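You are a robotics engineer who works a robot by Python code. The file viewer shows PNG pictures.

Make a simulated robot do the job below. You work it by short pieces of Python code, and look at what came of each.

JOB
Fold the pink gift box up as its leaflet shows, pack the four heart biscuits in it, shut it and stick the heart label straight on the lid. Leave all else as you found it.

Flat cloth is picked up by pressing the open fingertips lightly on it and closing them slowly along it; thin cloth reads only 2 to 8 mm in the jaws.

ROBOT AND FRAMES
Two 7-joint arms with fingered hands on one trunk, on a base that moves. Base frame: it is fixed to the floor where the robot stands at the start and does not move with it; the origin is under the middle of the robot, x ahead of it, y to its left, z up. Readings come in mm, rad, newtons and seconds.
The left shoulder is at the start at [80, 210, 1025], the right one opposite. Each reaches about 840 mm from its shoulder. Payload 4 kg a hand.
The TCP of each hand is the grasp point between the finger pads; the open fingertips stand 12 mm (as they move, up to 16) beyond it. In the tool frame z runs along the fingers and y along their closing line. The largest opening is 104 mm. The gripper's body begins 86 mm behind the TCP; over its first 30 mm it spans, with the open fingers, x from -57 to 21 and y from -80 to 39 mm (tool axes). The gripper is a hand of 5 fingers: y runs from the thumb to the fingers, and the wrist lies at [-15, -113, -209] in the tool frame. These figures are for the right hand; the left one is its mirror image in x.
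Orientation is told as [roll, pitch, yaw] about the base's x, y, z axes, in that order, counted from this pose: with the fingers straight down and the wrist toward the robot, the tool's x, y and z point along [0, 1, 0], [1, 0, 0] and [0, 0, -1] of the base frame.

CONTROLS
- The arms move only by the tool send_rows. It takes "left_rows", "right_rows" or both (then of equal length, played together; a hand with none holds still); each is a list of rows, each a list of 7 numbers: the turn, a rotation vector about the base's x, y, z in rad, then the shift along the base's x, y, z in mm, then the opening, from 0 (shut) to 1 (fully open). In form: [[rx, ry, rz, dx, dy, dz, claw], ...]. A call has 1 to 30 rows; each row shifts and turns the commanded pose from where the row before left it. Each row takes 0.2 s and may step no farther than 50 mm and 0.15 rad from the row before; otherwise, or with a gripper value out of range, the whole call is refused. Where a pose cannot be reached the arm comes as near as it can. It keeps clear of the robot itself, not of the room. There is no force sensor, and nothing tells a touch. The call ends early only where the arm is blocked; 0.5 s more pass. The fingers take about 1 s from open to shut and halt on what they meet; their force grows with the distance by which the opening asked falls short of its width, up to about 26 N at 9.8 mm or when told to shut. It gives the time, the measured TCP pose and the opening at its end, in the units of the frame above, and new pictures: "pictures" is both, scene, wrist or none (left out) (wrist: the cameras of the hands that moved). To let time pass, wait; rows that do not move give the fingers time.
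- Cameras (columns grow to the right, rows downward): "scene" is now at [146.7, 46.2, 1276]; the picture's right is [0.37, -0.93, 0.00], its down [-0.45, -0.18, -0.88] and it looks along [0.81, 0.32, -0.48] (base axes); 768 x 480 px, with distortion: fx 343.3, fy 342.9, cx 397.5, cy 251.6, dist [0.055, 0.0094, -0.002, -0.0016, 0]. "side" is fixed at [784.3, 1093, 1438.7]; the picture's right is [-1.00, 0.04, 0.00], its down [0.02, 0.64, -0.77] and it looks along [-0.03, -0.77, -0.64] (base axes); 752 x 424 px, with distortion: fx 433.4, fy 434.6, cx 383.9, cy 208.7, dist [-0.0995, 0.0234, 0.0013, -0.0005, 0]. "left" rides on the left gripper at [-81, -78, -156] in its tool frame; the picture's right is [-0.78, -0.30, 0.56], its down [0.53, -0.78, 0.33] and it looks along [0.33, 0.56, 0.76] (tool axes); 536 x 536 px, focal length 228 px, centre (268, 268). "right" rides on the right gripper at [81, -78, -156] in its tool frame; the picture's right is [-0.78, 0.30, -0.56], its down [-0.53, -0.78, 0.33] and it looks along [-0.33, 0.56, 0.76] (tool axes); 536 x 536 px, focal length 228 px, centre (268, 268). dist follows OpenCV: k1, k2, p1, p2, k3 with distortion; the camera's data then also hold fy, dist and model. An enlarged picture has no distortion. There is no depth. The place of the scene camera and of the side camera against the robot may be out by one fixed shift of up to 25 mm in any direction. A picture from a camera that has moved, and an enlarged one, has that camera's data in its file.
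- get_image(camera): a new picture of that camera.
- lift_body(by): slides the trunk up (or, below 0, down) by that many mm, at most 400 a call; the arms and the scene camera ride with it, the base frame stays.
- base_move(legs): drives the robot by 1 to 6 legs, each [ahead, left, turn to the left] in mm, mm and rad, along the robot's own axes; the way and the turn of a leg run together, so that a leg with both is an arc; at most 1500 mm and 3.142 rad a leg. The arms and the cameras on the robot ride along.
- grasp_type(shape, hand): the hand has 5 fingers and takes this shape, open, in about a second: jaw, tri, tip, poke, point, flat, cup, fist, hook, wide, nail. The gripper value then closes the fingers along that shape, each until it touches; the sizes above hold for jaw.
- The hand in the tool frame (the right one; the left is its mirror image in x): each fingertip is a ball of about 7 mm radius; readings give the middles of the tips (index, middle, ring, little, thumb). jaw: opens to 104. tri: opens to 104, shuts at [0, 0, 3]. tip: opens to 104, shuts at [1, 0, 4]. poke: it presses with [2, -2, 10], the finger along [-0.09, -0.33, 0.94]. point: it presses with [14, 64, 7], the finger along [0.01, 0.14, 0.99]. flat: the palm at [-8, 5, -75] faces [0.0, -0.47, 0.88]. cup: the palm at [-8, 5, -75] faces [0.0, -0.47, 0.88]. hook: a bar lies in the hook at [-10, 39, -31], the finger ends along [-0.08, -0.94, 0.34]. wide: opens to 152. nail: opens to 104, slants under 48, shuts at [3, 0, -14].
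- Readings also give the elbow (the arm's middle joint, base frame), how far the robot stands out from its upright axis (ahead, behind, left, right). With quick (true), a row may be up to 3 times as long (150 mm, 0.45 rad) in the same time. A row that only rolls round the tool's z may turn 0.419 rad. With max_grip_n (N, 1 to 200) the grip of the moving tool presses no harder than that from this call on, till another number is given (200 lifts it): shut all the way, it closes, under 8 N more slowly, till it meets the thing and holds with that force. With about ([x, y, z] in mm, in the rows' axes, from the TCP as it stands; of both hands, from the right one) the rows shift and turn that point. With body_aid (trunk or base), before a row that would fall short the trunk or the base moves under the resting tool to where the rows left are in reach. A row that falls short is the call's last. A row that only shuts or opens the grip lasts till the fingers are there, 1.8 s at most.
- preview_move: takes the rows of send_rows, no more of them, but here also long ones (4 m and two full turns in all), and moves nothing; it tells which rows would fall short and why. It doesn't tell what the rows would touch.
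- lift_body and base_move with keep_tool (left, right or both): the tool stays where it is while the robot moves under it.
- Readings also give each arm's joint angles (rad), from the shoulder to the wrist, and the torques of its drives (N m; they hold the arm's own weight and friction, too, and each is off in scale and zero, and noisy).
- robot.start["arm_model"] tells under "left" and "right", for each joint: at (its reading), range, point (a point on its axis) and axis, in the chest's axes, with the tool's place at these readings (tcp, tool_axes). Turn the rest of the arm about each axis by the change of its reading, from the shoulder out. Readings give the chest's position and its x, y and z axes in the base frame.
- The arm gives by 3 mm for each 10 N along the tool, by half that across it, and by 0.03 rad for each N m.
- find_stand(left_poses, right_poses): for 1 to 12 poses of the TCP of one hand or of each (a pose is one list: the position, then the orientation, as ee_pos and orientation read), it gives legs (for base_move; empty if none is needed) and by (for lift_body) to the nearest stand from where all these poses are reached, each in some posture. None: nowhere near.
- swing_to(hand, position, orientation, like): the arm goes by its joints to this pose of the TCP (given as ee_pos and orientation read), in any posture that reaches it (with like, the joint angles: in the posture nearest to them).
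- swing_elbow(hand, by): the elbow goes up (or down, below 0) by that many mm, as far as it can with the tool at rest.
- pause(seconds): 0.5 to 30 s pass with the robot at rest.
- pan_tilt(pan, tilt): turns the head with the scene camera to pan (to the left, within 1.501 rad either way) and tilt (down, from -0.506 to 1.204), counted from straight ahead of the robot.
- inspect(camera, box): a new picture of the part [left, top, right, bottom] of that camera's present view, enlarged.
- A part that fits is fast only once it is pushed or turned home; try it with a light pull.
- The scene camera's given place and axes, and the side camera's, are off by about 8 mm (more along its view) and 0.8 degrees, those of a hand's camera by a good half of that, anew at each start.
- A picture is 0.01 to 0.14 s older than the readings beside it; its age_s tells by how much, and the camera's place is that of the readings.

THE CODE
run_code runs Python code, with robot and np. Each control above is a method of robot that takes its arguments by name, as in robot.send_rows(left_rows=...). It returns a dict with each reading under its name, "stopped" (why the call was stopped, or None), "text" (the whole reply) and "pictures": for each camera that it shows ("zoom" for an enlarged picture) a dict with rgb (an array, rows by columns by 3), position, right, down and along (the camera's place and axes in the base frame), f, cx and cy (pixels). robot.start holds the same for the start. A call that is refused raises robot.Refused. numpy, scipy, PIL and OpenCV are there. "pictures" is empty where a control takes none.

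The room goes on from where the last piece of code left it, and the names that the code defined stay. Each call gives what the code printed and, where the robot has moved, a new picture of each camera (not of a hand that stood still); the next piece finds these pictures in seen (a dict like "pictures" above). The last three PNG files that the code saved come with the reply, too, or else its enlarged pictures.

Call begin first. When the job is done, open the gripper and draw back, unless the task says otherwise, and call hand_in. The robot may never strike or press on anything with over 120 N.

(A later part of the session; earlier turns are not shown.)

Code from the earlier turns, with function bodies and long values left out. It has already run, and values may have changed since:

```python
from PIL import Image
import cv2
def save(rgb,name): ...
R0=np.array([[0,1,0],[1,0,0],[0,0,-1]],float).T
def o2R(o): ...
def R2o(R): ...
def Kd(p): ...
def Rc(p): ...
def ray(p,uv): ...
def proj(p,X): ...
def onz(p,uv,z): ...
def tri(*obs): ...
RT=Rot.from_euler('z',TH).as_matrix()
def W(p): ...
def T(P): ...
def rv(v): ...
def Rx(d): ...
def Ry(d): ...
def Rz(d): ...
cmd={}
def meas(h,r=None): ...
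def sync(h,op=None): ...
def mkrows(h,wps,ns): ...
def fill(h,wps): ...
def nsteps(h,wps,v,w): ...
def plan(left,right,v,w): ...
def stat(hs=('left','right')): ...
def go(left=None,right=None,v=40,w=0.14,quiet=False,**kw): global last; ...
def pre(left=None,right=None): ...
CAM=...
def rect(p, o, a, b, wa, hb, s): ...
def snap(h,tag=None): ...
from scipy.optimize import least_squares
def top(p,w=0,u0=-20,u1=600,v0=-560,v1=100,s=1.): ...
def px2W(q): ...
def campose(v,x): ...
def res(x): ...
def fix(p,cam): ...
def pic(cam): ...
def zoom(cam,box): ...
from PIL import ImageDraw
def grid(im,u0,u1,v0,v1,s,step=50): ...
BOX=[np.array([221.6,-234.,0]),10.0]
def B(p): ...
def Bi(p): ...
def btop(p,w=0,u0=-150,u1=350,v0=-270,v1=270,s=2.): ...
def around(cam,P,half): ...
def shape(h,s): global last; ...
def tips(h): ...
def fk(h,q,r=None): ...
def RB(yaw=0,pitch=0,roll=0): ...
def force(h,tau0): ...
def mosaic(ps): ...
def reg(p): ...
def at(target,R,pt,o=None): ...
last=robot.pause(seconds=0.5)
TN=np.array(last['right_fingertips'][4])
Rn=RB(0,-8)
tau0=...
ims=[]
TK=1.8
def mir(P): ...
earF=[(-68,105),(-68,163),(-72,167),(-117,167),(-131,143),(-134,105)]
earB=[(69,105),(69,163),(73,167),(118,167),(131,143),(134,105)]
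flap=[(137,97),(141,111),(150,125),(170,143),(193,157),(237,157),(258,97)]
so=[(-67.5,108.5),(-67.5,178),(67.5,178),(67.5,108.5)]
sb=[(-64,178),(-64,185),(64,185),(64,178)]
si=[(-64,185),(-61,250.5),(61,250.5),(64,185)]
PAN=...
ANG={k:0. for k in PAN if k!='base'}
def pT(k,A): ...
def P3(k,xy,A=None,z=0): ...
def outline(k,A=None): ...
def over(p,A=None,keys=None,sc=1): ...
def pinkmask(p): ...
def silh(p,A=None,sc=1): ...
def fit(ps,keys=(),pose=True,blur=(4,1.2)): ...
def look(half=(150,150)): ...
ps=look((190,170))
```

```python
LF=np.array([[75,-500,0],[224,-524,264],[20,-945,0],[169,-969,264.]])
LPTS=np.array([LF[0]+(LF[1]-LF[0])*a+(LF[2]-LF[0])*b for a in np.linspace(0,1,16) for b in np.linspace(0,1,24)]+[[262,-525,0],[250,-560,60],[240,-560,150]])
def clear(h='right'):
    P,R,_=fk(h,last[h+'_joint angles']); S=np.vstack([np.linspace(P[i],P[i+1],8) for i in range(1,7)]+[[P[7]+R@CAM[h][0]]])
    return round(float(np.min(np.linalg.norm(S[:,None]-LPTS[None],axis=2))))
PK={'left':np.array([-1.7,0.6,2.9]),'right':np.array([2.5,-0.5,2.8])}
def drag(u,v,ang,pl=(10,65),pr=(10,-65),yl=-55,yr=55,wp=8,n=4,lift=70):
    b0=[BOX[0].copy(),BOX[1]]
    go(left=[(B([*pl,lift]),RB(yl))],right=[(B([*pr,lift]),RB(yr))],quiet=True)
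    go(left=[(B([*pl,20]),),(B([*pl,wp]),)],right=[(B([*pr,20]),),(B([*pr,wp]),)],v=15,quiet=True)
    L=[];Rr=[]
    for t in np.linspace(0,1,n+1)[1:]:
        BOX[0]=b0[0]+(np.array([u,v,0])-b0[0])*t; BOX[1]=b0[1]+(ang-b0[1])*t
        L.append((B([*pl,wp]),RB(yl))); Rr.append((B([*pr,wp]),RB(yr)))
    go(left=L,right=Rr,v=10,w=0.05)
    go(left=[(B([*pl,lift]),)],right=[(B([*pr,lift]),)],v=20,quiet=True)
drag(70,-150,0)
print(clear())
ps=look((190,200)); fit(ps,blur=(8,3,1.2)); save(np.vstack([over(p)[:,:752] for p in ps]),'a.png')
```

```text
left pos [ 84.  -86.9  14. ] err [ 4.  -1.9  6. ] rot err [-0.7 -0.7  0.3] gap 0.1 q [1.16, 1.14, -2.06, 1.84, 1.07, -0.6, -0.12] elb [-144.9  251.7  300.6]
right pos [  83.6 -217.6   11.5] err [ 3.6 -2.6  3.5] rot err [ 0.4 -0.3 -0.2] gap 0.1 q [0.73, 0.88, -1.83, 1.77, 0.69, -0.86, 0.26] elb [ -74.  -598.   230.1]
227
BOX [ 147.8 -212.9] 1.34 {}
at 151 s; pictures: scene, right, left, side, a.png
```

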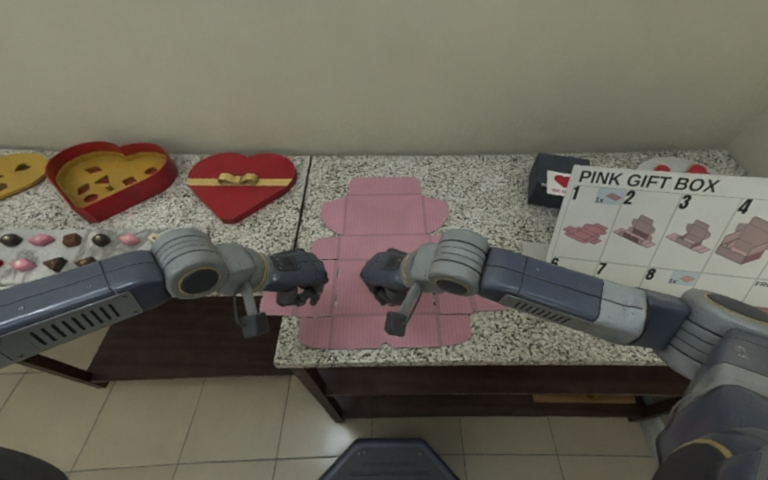

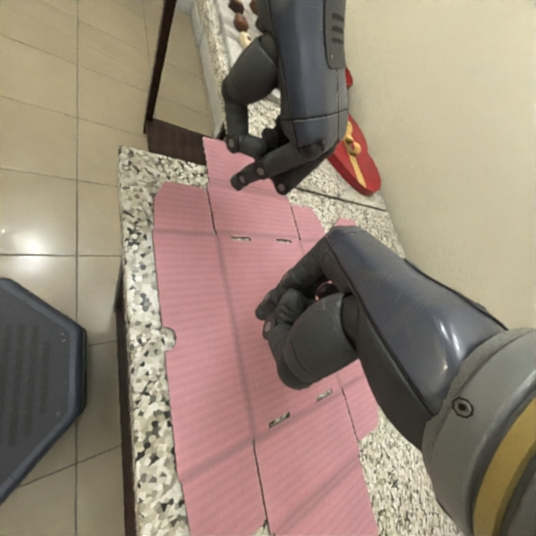

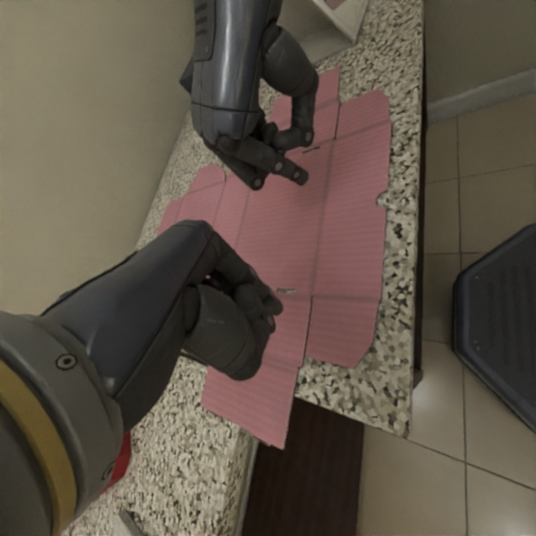

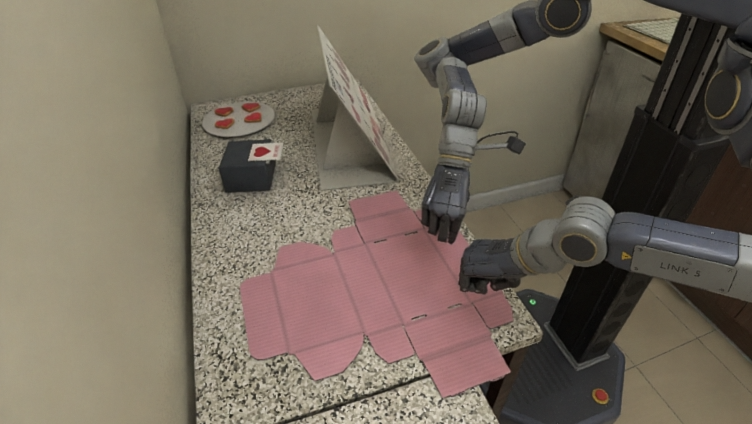

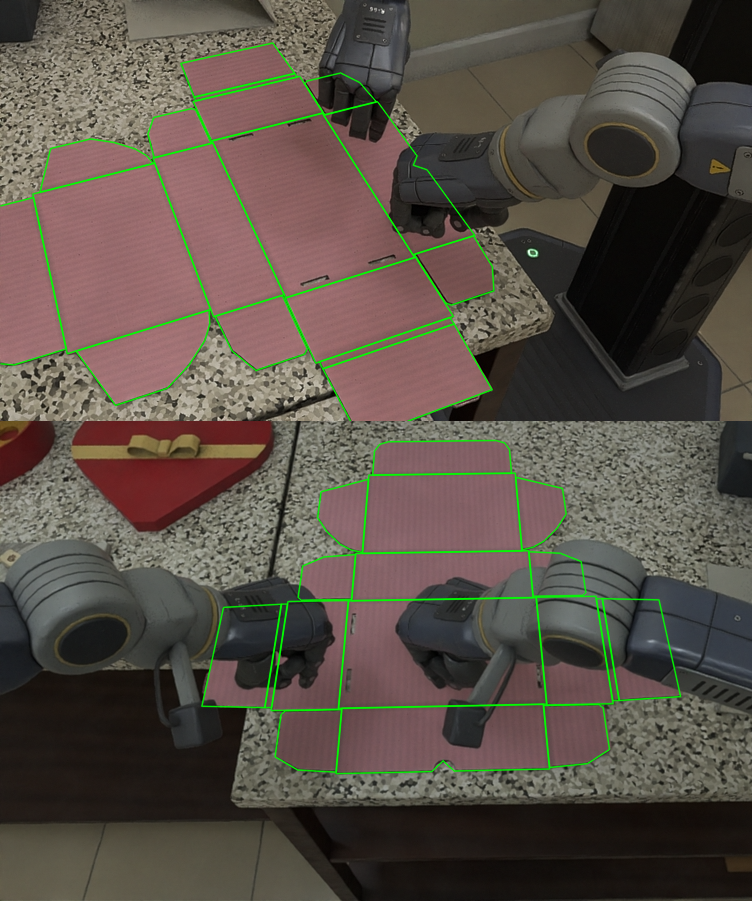

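```python
def drag(u,v,ang,pl=(10,65),pr=(10,-65),yl=-55,yr=55,wp=5,n=4,lift=70,pit=-24):
    b0=[BOX[0].copy(),BOX[1]]
    l=lambda w_: at(B([*pl,w_]),RB(yl,pit),PK['left']); r_=lambda w_: at(B([*pr,w_]),RB(yr,pit),PK['right'])
    go(left=[l(lift)],right=[r_(lift)],quiet=True)
    go(left=[l(18),l(wp)],right=[r_(18),r_(wp)],v=15,quiet=True)
    print(Bi(tips('left')[0]),Bi(tips('right')[0]))
    L=[];Rr=[]
    for t in np.linspace(0,1,n+1)[1:]:
        BOX[0]=b0[0]+(np.array([u,v,0])-b0[0])*t; BOX[1]=b0[1]+(ang-b0[1])*t
        L.append(l(wp)); Rr.append(r_(wp))
    go(left=L,right=Rr,v=10,w=0.05)
    go(left=[l(lift)],right=[r_(lift)],v=20,quiet=True)
drag(70,-150,0)
print(clear())
ps=look((190,200)); fit(ps,blur=(8,3,1.2)); save(np.vstack([over(p)[:,:752] for p in ps]),'a.png')
```

```text
[ 8.3 63.8  7.2] [  8.7 -65.2   7.7]
left pos [ 80.7 -83.8   9.9] err [ 0.3 -1.2  2.5] rot err [-0.3 -0.1  0.4] gap 0.1 q [1.62, 0.88, -2.16, 1.75, 1.82, -0.46, -1.26] elb [-266.   231.6  232.3]
right pos [  82.2 -217.8   10.4] err [ 0.5 -0.8  2.6] rot err [ 0.4 -0.1 -0.2] gap 0.1 q [1.32, 0.61, -2.12, 1.78, 0.83, -0.4, -0.37] elb [-213.5 -609.7  175.9]
224
BOX [ 137.  -205.3] 0.74 {}
at 159 s; pictures: scene, right, left, side, a.png
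```

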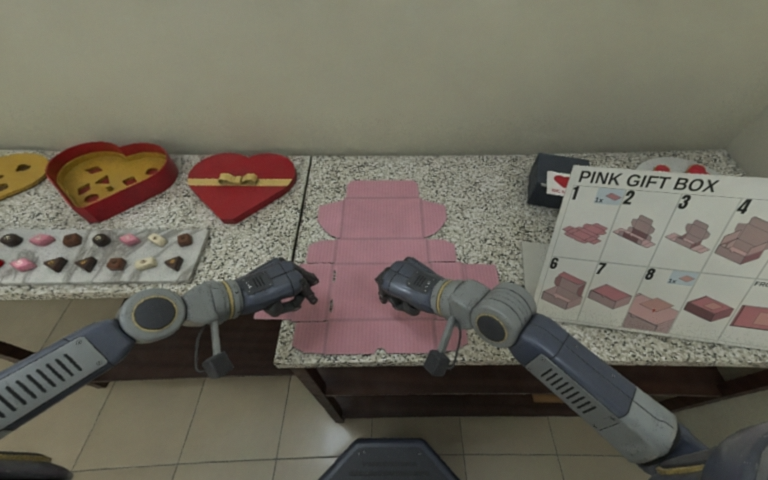

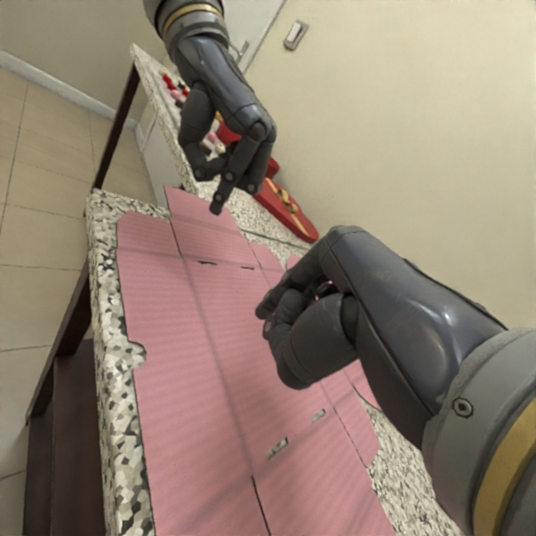

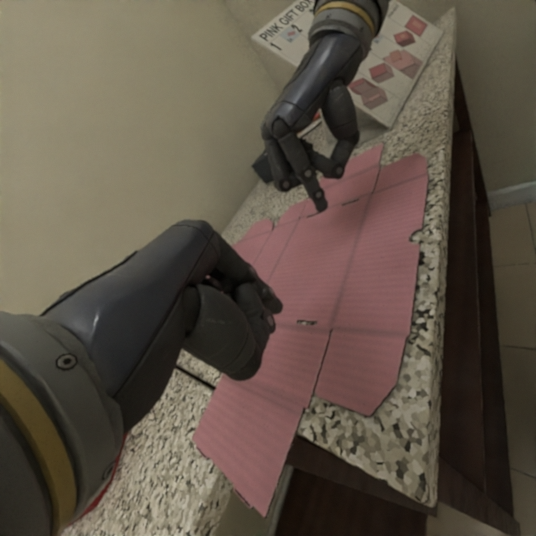

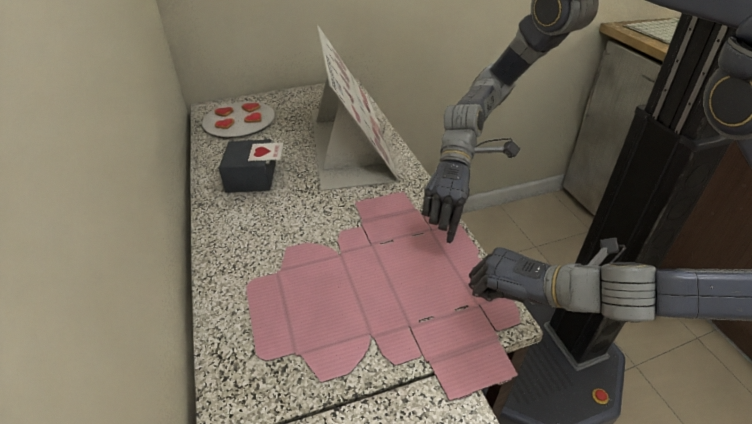

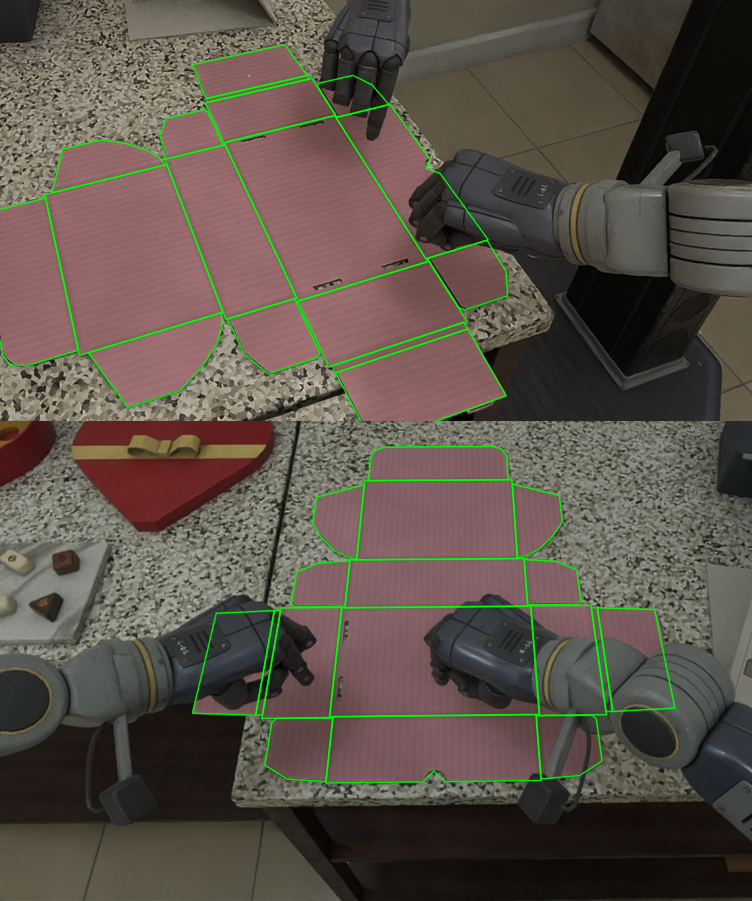

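```python
def pk(h,p,yaw,pit=0,roll=0): return at(B(p),RB(yaw,pit,roll),PK[h])
go(left=[([100,50,170],Rz(-50)@R0)],right=[pk('right',[88,-185,70],30)],quiet=True)
go(right=[pk('right',[88,-185,18],30),pk('right',[88,-185,6],30)],v=12); print(Bi(tips('right')[0]),clear())
go(right=[pk('right',[88,-117,6],30)],v=8); print(Bi(tips('right')[0]))
go(right=[pk('right',[88,-122,8],30),pk('right',[88,-122,80],30),pk('right',[-50,-200,150],30)],quiet=True)
BOX[0][1]+=55
ps=look((190,200)); fit(ps,blur=(8,3,1.2)); save(np.vstack([over(p)[:,:752] for p in ps]),'a.png')
```

```text
right pos [ 228.5 -390.4    9.8] err [-0.6  0.7  1. ] rot err [-0.  -0.2  0.1] gap 0.1 q [0.91, 0.81, -1.44, 1.43, 0.85, -0.92, -0.09] elb [-123.2 -610.5  207.9]
[  86.5 -183.7    7.5] 69
right pos [ 228.5 -324.9   10.6] err [ 0.3 -1.8  1.8] rot err [-0.3 -0.2  0.1] gap 0.1 q [0.73, 0.79, -1.42, 1.44, 0.7, -0.94, 0.12] elb [ -94.5 -583.5  201.3]
[  89.9 -119.4    7.3]
BOX [ 129.8 -155.7] 4.41 {}
at 167 s; pictures: scene, right, left, side, a.png
```

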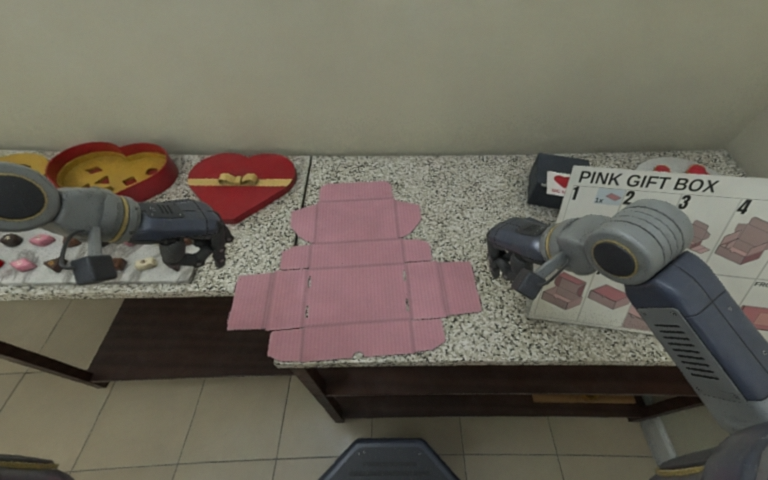

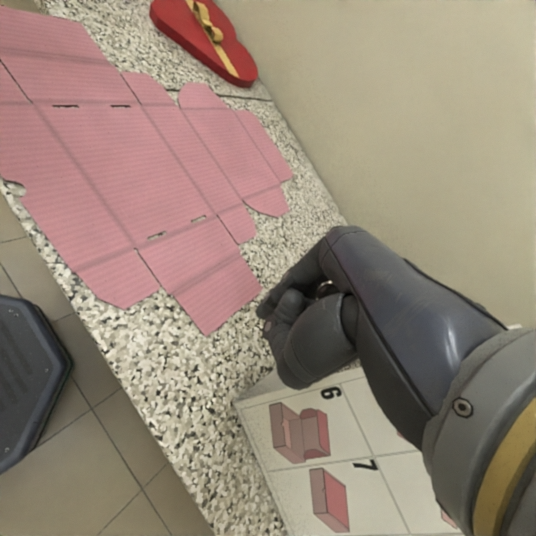

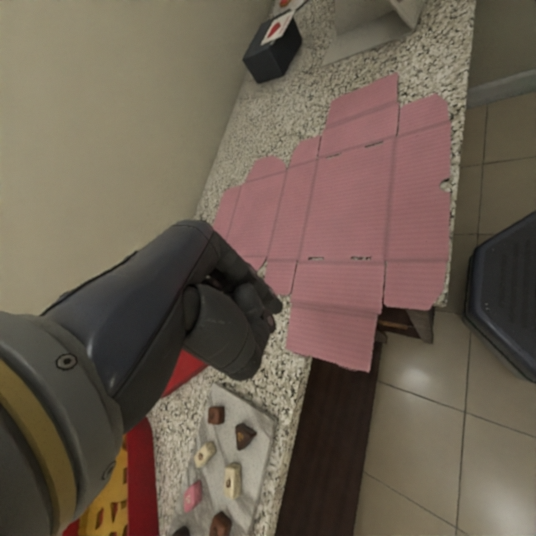

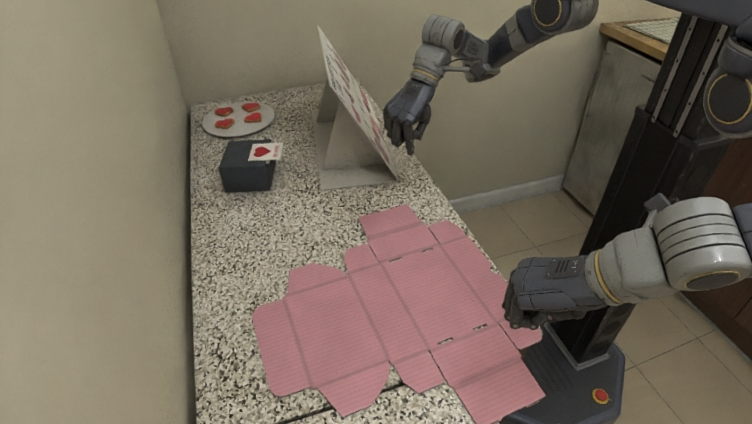

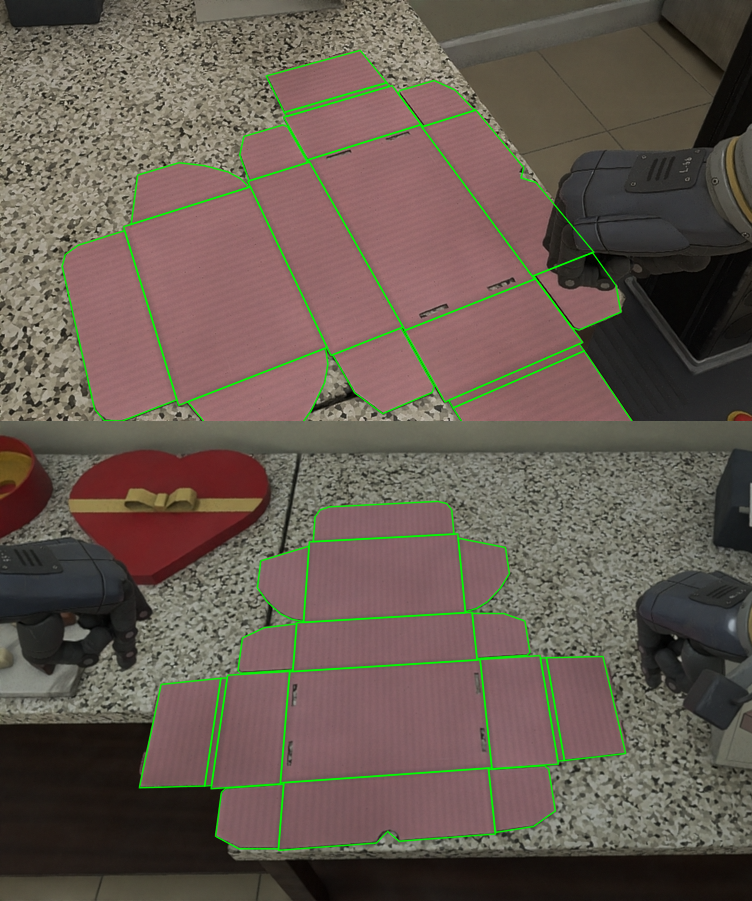

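```python
def hookpull(u,v,ang,a=(271.5,99),start=(283,106),yl=-30,yr=20):
    l=lambda q,w_: pk('left',[q[0],q[1],w_],yl); r_=lambda q,w_: pk('right',[q[0],-q[1],w_],yr)
    go(left=[l(start,130),l(start,60)],right=[r_(start,130),r_(start,60)],quiet=True)
    go(left=[l(start,16),l(start,6),l(a,6)],right=[r_(start,16),r_(start,6),r_(a,6)],v=10,quiet=True); print(Bi(tips('left')[0]),Bi(tips('right')[0]),clear())
    b0=[BOX[0].copy(),BOX[1]];L=[];Rr=[]
    for t in np.linspace(0,1,4)[1:]:
        BOX[0]=b0[0]+(np.array([u,v,0])-b0[0])*t; BOX[1]=b0[1]+(ang-b0[1])*t
        L.append(l(a,6)); Rr.append(r_(a,6))
    go(left=L,right=Rr,v=8,w=0.05)
    go(left=[l(start,10),l(start,120)],right=[r_(start,10),r_(start,120)],v=25,quiet=True)
go(left=[([200,0,170],None)],right=[([200,-300,170],None)],quiet=True)
hookpull(70,-152,0)
go(left=[([150,50,170],Rz(-50)@R0)],right=[([-20,-380,170],Rz(10)@R0)])
ps=look((190,200)); fit(ps,blur=(8,3,1.2)); save(np.vstack([over(p)[:,:752] for p in ps]),'a.png')
```

```text
STOP None ['right hand out of reach, approached as far as the arm can: row 3 (row 3: joint 4 at its end (1 is at the shoulder); short by 9.0 mm and 0.0 rad)']
left pos [404.9 -27.6  36.6] err [0. 0. 0.] rot err [0. 0. 0.] gap 0.1 q [0.34, 1.31, -1.78, 0.5, 1.91, -0.63, -0.44] elb [ 27.2 103.6 342.9]
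right pos [ 423.4 -242.7   42.8] err [0. 0. 0.] rot err [0. 0. 0.] gap 0.1 q [-0.2, 1.28, -0.94, 0.04, 1.1, -0.67, -0.3] elb [  41.  -389.   318.1]
Traceback (most recent call last):
  File "code29", line 13, in <module>
    hookpull(70,-152,0)
    ~~~~~~~~^^^^^^^^^^^
  File "code29", line 5, in hookpull
    go(left=[l(start,16),l(start,6),l(a,6)],right=[r_(start,16),r_(start,6),r_(a,6)],v=10,quiet=True); print(Bi(tips('left')[0]),Bi(tips('right')[0]),clear())
    ~~^^^^^^^^^^^^^^^^^^^^^^^^^^^^^^^^^^^^^^^^^^^^^^^^^^^^^^^^^^^^^^^^^^^^^^^^^^^^^^^^^^^^^^^^^^^^^^^
  File "code8", line 53, in go
    stat(H); raise RuntimeError('stopped')
             ^^^^^^^^^^^^^^^^^^^^^^^^^^^^^
RuntimeError: stopped
at 174 s; pictures: scene, right, left, side
```

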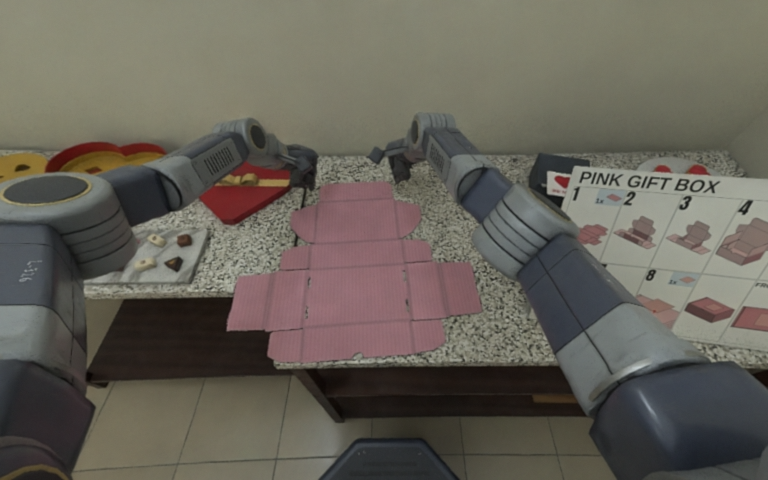

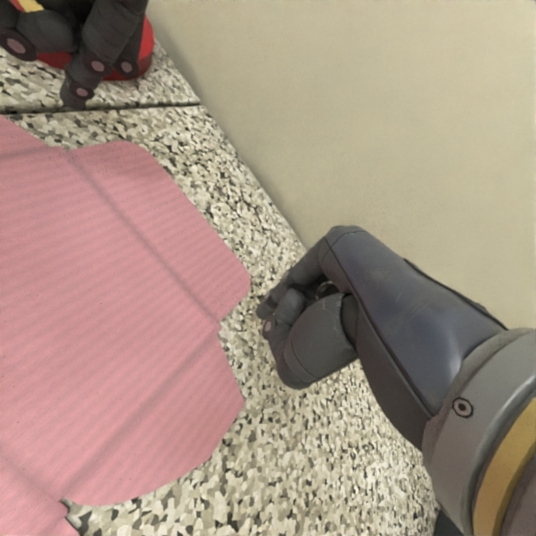

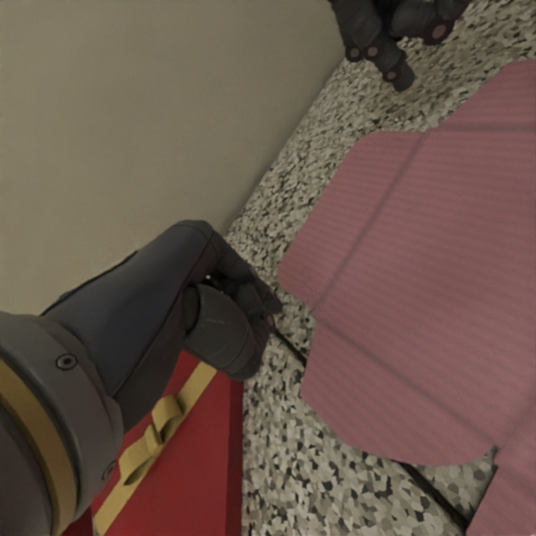

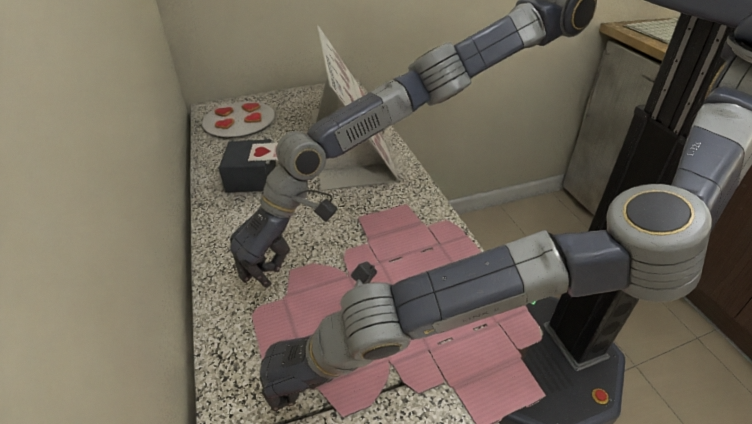

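```python
def body(by):
    global last
    last=robot.lift_body(by=by,keep_tool='both'); print(last['stopped'],T(last['chest position'])); sync('left');sync('right')
body(-80); stat()
def hookpull(u,v,ang,a=(271.5,99),start=(283,106),yl=-30,yr=20,hi=130):
    l=lambda q,w_: pk('left',[q[0],q[1],w_],yl); r_=lambda q,w_: pk('right',[q[0],-q[1],w_],yr)
    go(left=[l(start,hi),l(start,35)],right=[r_(start,hi),r_(start,35)])
    go(left=[l(start,16),l(start,6),l(a,6)],right=[r_(start,16),r_(start,6),r_(a,6)],v=10,quiet=True); print(Bi(tips('left')[0]),Bi(tips('right')[0]),clear())
    b0=[BOX[0].copy(),BOX[1]];L=[];Rr=[]
    for t in np.linspace(0,1,4)[1:]:
        BOX[0]=b0[0]+(np.array([u,v,0])-b0[0])*t; BOX[1]=b0[1]+(ang-b0[1])*t
        L.append(l(a,6)); Rr.append(r_(a,6))
    go(left=L,right=Rr,v=8,w=0.05)
    go(left=[l(start,10),l(start,120)],right=[r_(start,10),r_(start,120)],v=25,quiet=True)
hookpull(70,-152,0,hi=40)
go(left=[([150,50,150],Rz(-50)@R0)],right=[([100,-330,150],Rz(10)@R0)]); print(clear())
ps=look((190,200)); fit(ps,blur=(8,3,1.2)); save(np.vstack([over(p)[:,:752] for p in ps]),'a.png')
```

```text
None [-315.5 -218.3  337.5]
left pos [404.7 -28.7  38. ] err [0. 0. 0.] rot err [0. 0. 0.] gap 0.1 q [0.42, 1.49, -1.83, 0.68, 1.9, -0.71, -0.29] elb [ 24.1 127.3 318.9]
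right pos [ 422.7 -242.5   43.5] err [0. 0. 0.] rot err [0. 0. 0.] gap 0.1 q [-0.06, 1.32, -1.02, 0.38, 1.0, -0.89, -0.06] elb [  46.2 -429.5  255.5]
left pos [404.2 -25.   37.5] err [ 0.2  1.5 -0.4] rot err [ 0.2 -0.   0.3] gap 0.1 q [0.42, 1.5, -1.84, 0.68, 1.89, -0.71, -0.27] elb [ 27.8 132.3 321.9]
right pos [ 419.6 -242.1   38.4] err [-2.  -0.3  0.6] rot err [-0.2 -0.3  0.1] gap 0.1 q [-0.05, 1.31, -1.02, 0.41, 0.99, -0.88, -0.04] elb [  46.5 -430.9  250.1]
[271.3 102.4   6.4] [271.5 -99.3   7.2] 152
left pos [342.9 -48.7   9.9] err [1.1 2.5 1. ] rot err [ 0.  -0.   0.3] gap 0.1 q [0.56, 1.51, -1.94, 1.04, 1.75, -0.58, -0.07] elb [  4.2 164.4 327.3]
right pos [ 340.9 -253.2   11.4] err [-2.  -0.1  2.6] rot err [ 0.  -0.2 -0.1] gap 0.1 q [0.22, 1.1, -1.16, 1.02, 0.73, -1.02, 0.38] elb [  12.7 -507.3  191.5]
left pos [150.2  53.5 148.5] err [ 0.2  3.5 -1.5] rot err [ 0.2 -0.   0.3] gap 0.1 q [1.31, 1.72, -1.62, 1.72, 2.05, -0.94, -0.59] elb [-182.6  284.4  381.8]
right pos [  97.4 -331.6  150.9] err [-2.6 -1.6  0.9] rot err [-0.   0.1  0. ] gap 0.1 q [0.7, 1.11, -1.18, 2.2, 0.77, -1.81, 0.92] elb [ -51.8 -616.4  195.1]
187
BOX [  76.7 -149. ] -0.85 {}
at 186 s; pictures: scene, right, left, side, a.png
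```

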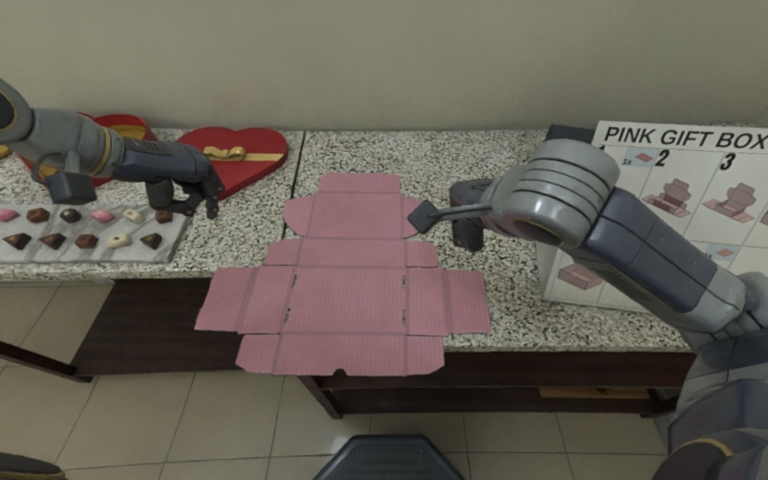

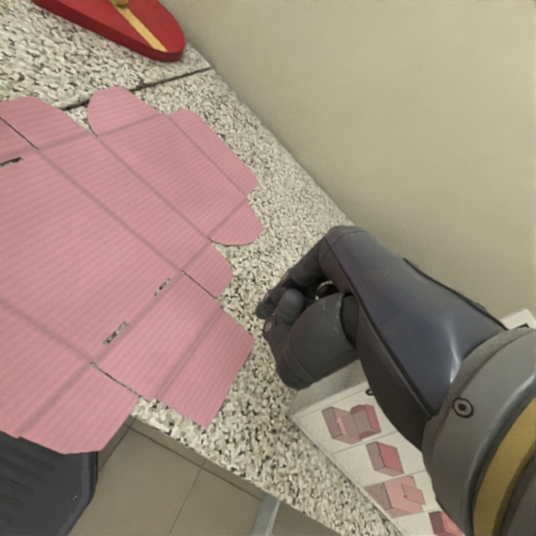

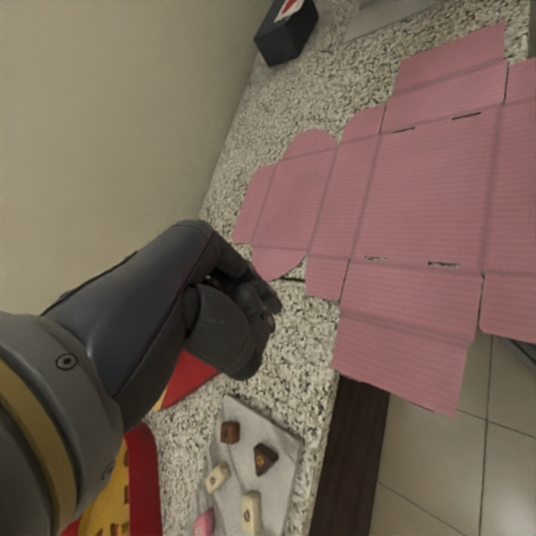

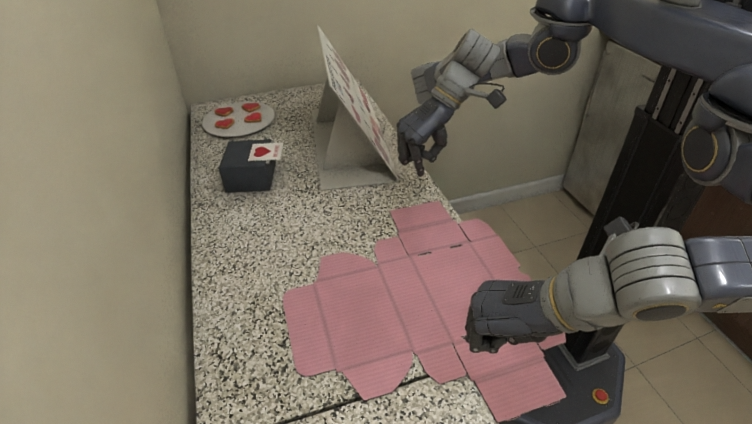

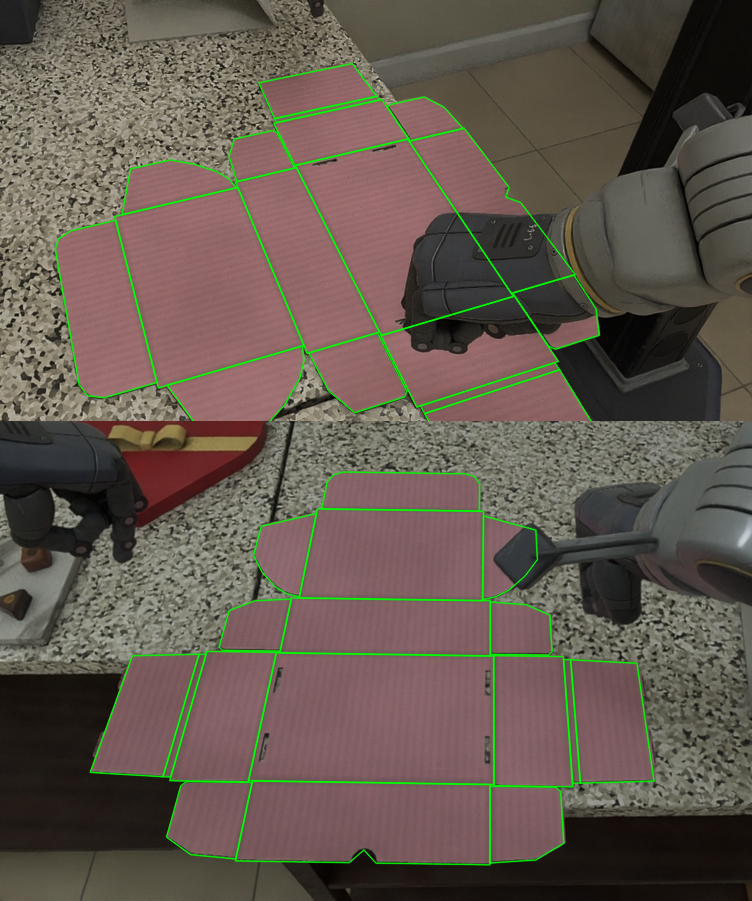

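```python
def trim(hs=('left','right'),g=0.6):
    for h in hs:
        p,R=meas(h); cmd[h][0]=cmd[h][0]+g*(p-cmd[h][0])
trim(g=0.9)
go(left=[([50,150,200],Rz(-40)@R0)],right=[([270,-130,170],Rz(-10)@R0)],quiet=True)
go(right=[([270,-130,170],Rz(-15)@Rx(38)@R0)]); print(clear())
def profile(cam='side',h='right',x0=3,half=85):
    p,R=meas(h); z=around(cam,p+R@[0,0,-60],half)
    im=rect(z,W(p+R@[x0,115,-135]),RT@R@[0,-1,0],RT@R@[0,0,1],200,160,2.5)
    I=Image.fromarray(np.clip(im*1.7,0,255).astype(np.uint8)); d=ImageDraw.Draw(I)
    for y_ in range(-80,115,20):
        for z_ in range(-120,25,20):
            a,b=(115-y_)*2.5,(z_+135)*2.5; d.ellipse([a-1,b-1,a+1,b+1],fill=(0,255,255))
        d.text((a-8,0),str(y_),fill=(255,255,0))
    for z_ in range(-120,25,20): d.text((0,(z_+135)*2.5-5),str(z_),fill=(255,255,0))
    d.text((400,385),last[h+'_shape']+' %.2f'%cmd[h][2],fill=(255,255,0))
    return np.array(I)
ims=[];SH={}
for s,o in [('poke',1),('point',1),('flat',1),('hook',1),('nail',0.42),('tip',0.3),('jaw',1),('jaw',0.5),('jaw',0.1)]:
    if last['right_shape']!=s: shape('right',s)
    go(right=[(None,None,o)],quiet=True); last=robot.pause(seconds=0.5); SH[s,o]=np.array(last['right_fingertips'])
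    ims.append(profile())
save(np.vstack([np.hstack(ims[i:i+3]) for i in (0,3,6)]),'a.png')
```

```text
right pos [ 271.  -128.3  169.3] err [ 1.   1.7 -0.7] rot err [ 0.2  0.1 -0.4] gap 0.1 q [0.13, 1.08, -1.02, 1.5, 0.46, -1.29, 1.54] elb [  15.5 -480.9  186.2]
148
at 210 s; pictures: scene, right, left, side, a.png
```

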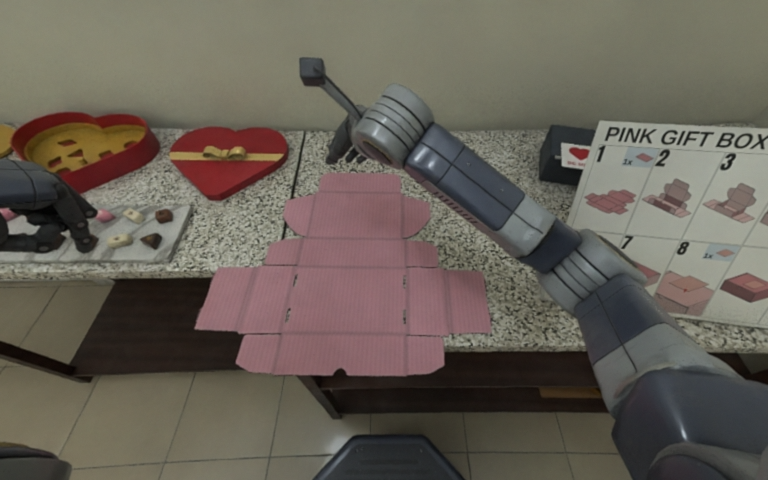

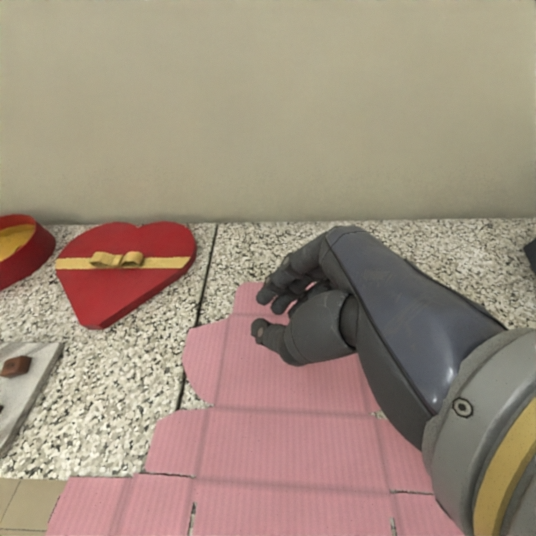

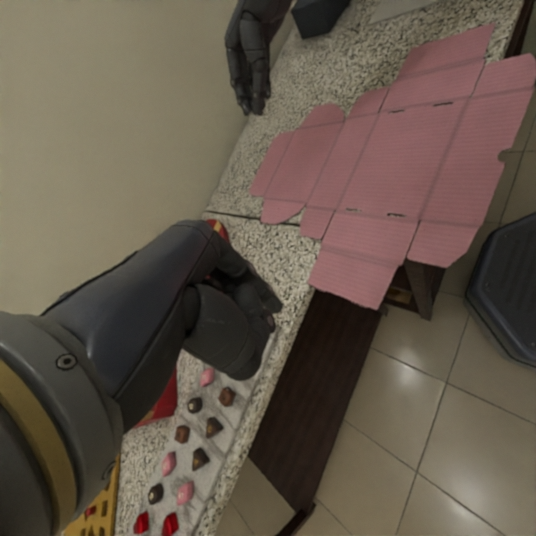

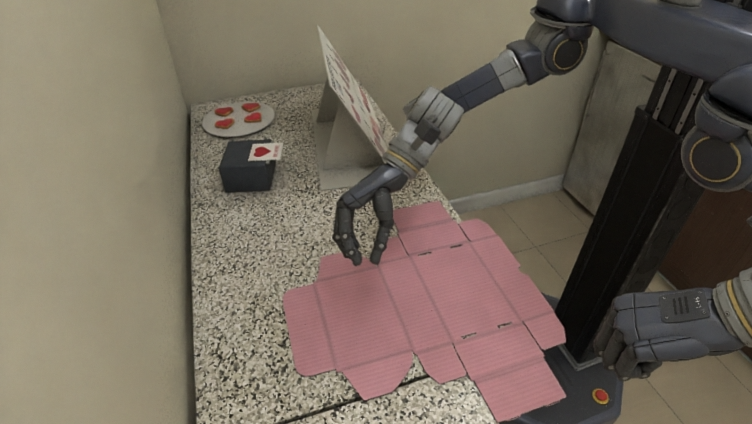

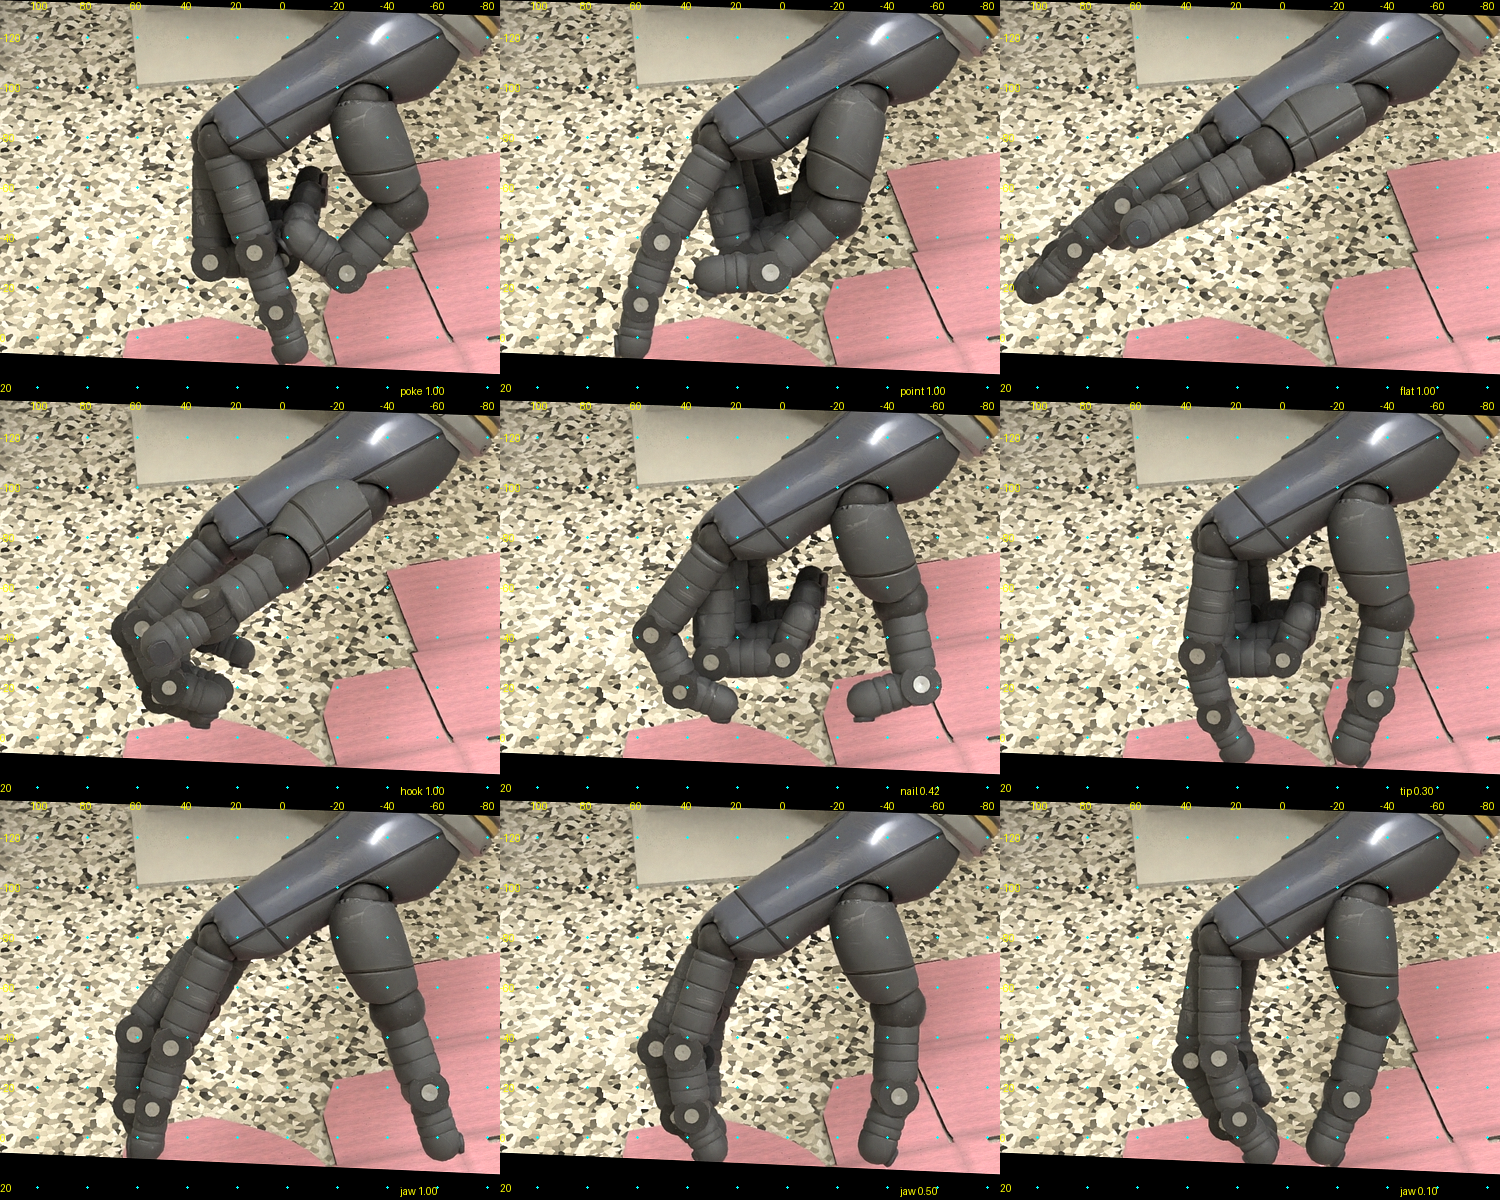

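```python
go(right=[([150,-250,170],R0)],quiet=True); shape('right','point')
PT={'right':np.array([13.7,61.5,-0.3]),'left':np.array([-13.7,61.5,-0.3])}
def pt(h,p,yaw,pit=0,roll=0): return at(B(p),RB(yaw,pit,roll),PT[h])
def Fpt(th,r=50,y=-30,off=8.): return P3('F',(-66.5-r,y),{'F':th},-off)
pre(right=[pt('right',[-170,-30,100],20,-20),pt('right',[-160,-30,-20],20,-35),pt('right',Fpt(-10),20,-35),pt('right',Fpt(45),20,-35),pt('right',Fpt(90),20,-25),pt('right',Fpt(130),20,-20)])
pre(left=[pk('left',[25,50,100],-80),pk('left',[25,50,3],-80)])
```

```text
right hand would fall short: row 1, 2, 3, 4, 5 (row 1: joint 6, 7 at its end (1 is at the shoulder); short by 13.0 mm and 0.017 rad; another posture of the arm reaches the last pose; with body_aid the robot looks for a place from which the rows are in reach)
right fingertips at the last pose, as now bent (base frame): [[581.0, 514.0, 846.0], [526.0, 445.0, 870.0], [531.0, 431.0, 877.0], [538.0, 420.0, 877.0], [549.0, 496.0, 860.0]]
every row is in reach
left fingertips at the last pose, as now bent (base frame): [[620.0, 606.0, 804.0], [628.0, 616.0, 854.0], [641.0, 625.0, 862.0], [651.0, 632.0, 868.0], [615.0, 608.0, 848.0]]
at 213 s; pictures: scene, right, side
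```

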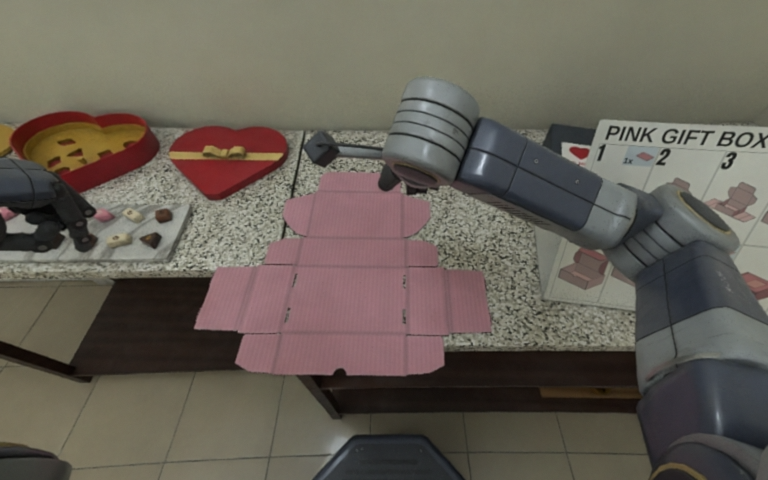

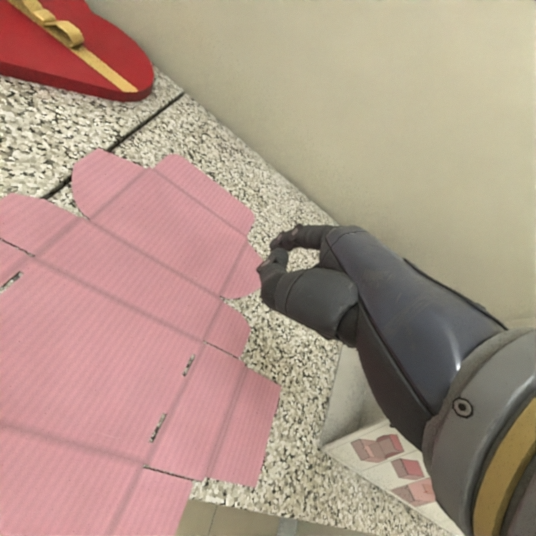

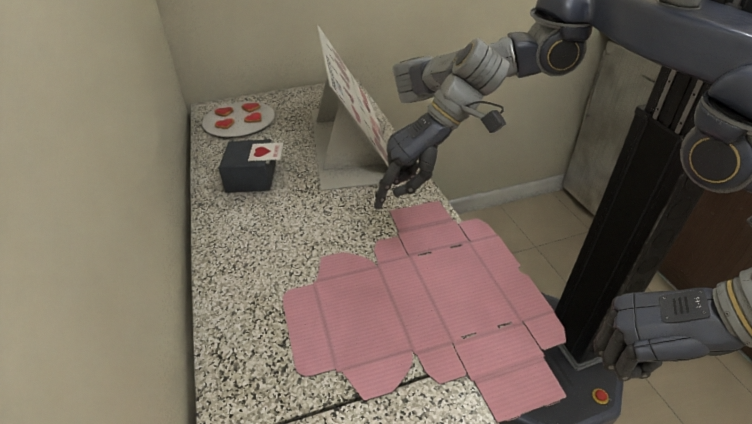

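```python
def relocate(du=0,dv=0,dz=0,keep=None):
    global last
    kw={'keep_tool':keep} if keep else {}
    if dz>0: last=robot.lift_body(by=dz,**kw)
    if du or dv:
        last=robot.base_move(legs=[[du,dv,0]],**kw)
        if last['stopped']: print('BASE',last['stopped'])
    if dz<0: last=robot.lift_body(by=dz,**kw)
    sync('left');sync('right'); print('chest',T(last['chest position']),last['robot x, y, heading'])
relocate(-110,60,90)
pre(right=[pt('right',[-170,-30,100],20,-20),pt('right',[-160,-30,-20],20,-35),pt('right',Fpt(-10),20,-35),pt('right',Fpt(45),20,-35),pt('right',Fpt(90),20,-25),pt('right',Fpt(130),20,-20)])
pre(left=[pk('left',[25,50,100],-80),pk('left',[25,50,3],-80)])
last=robot.pan_tilt(pan=0,tilt=0.95)
print(reg(pic('scene')))
```

```text
chest [-425.6 -157.6  426.8] [130.6, 399.6, 0.288]
right hand would fall short: row 1, 2, 3, 4, 5 (row 1: joint 3 at its end (1 is at the shoulder); short by 14.0 mm and 0.017 rad; another posture of the arm reaches the last pose; with body_aid the robot looks for a place from which the rows are in reach)
right fingertips at the last pose, as now bent (base frame): [[581.0, 513.0, 846.0], [526.0, 443.0, 875.0], [531.0, 428.0, 880.0], [537.0, 418.0, 883.0], [547.0, 493.0, 860.0]]
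every row is in reach
left fingertips at the last pose, as now bent (base frame): [[621.0, 606.0, 804.0], [628.0, 615.0, 854.0], [641.0, 625.0, 862.0], [651.0, 632.0, 868.0], [615.0, 608.0, 848.0]]
{'n': 311, 'shift': array([-0.3,  0.5]), 'ang': 0.08, 'scale': 1.0013, 'mean': array([-0.1,  0.1])}
at 218 s; pictures: scene, right, left, side
```

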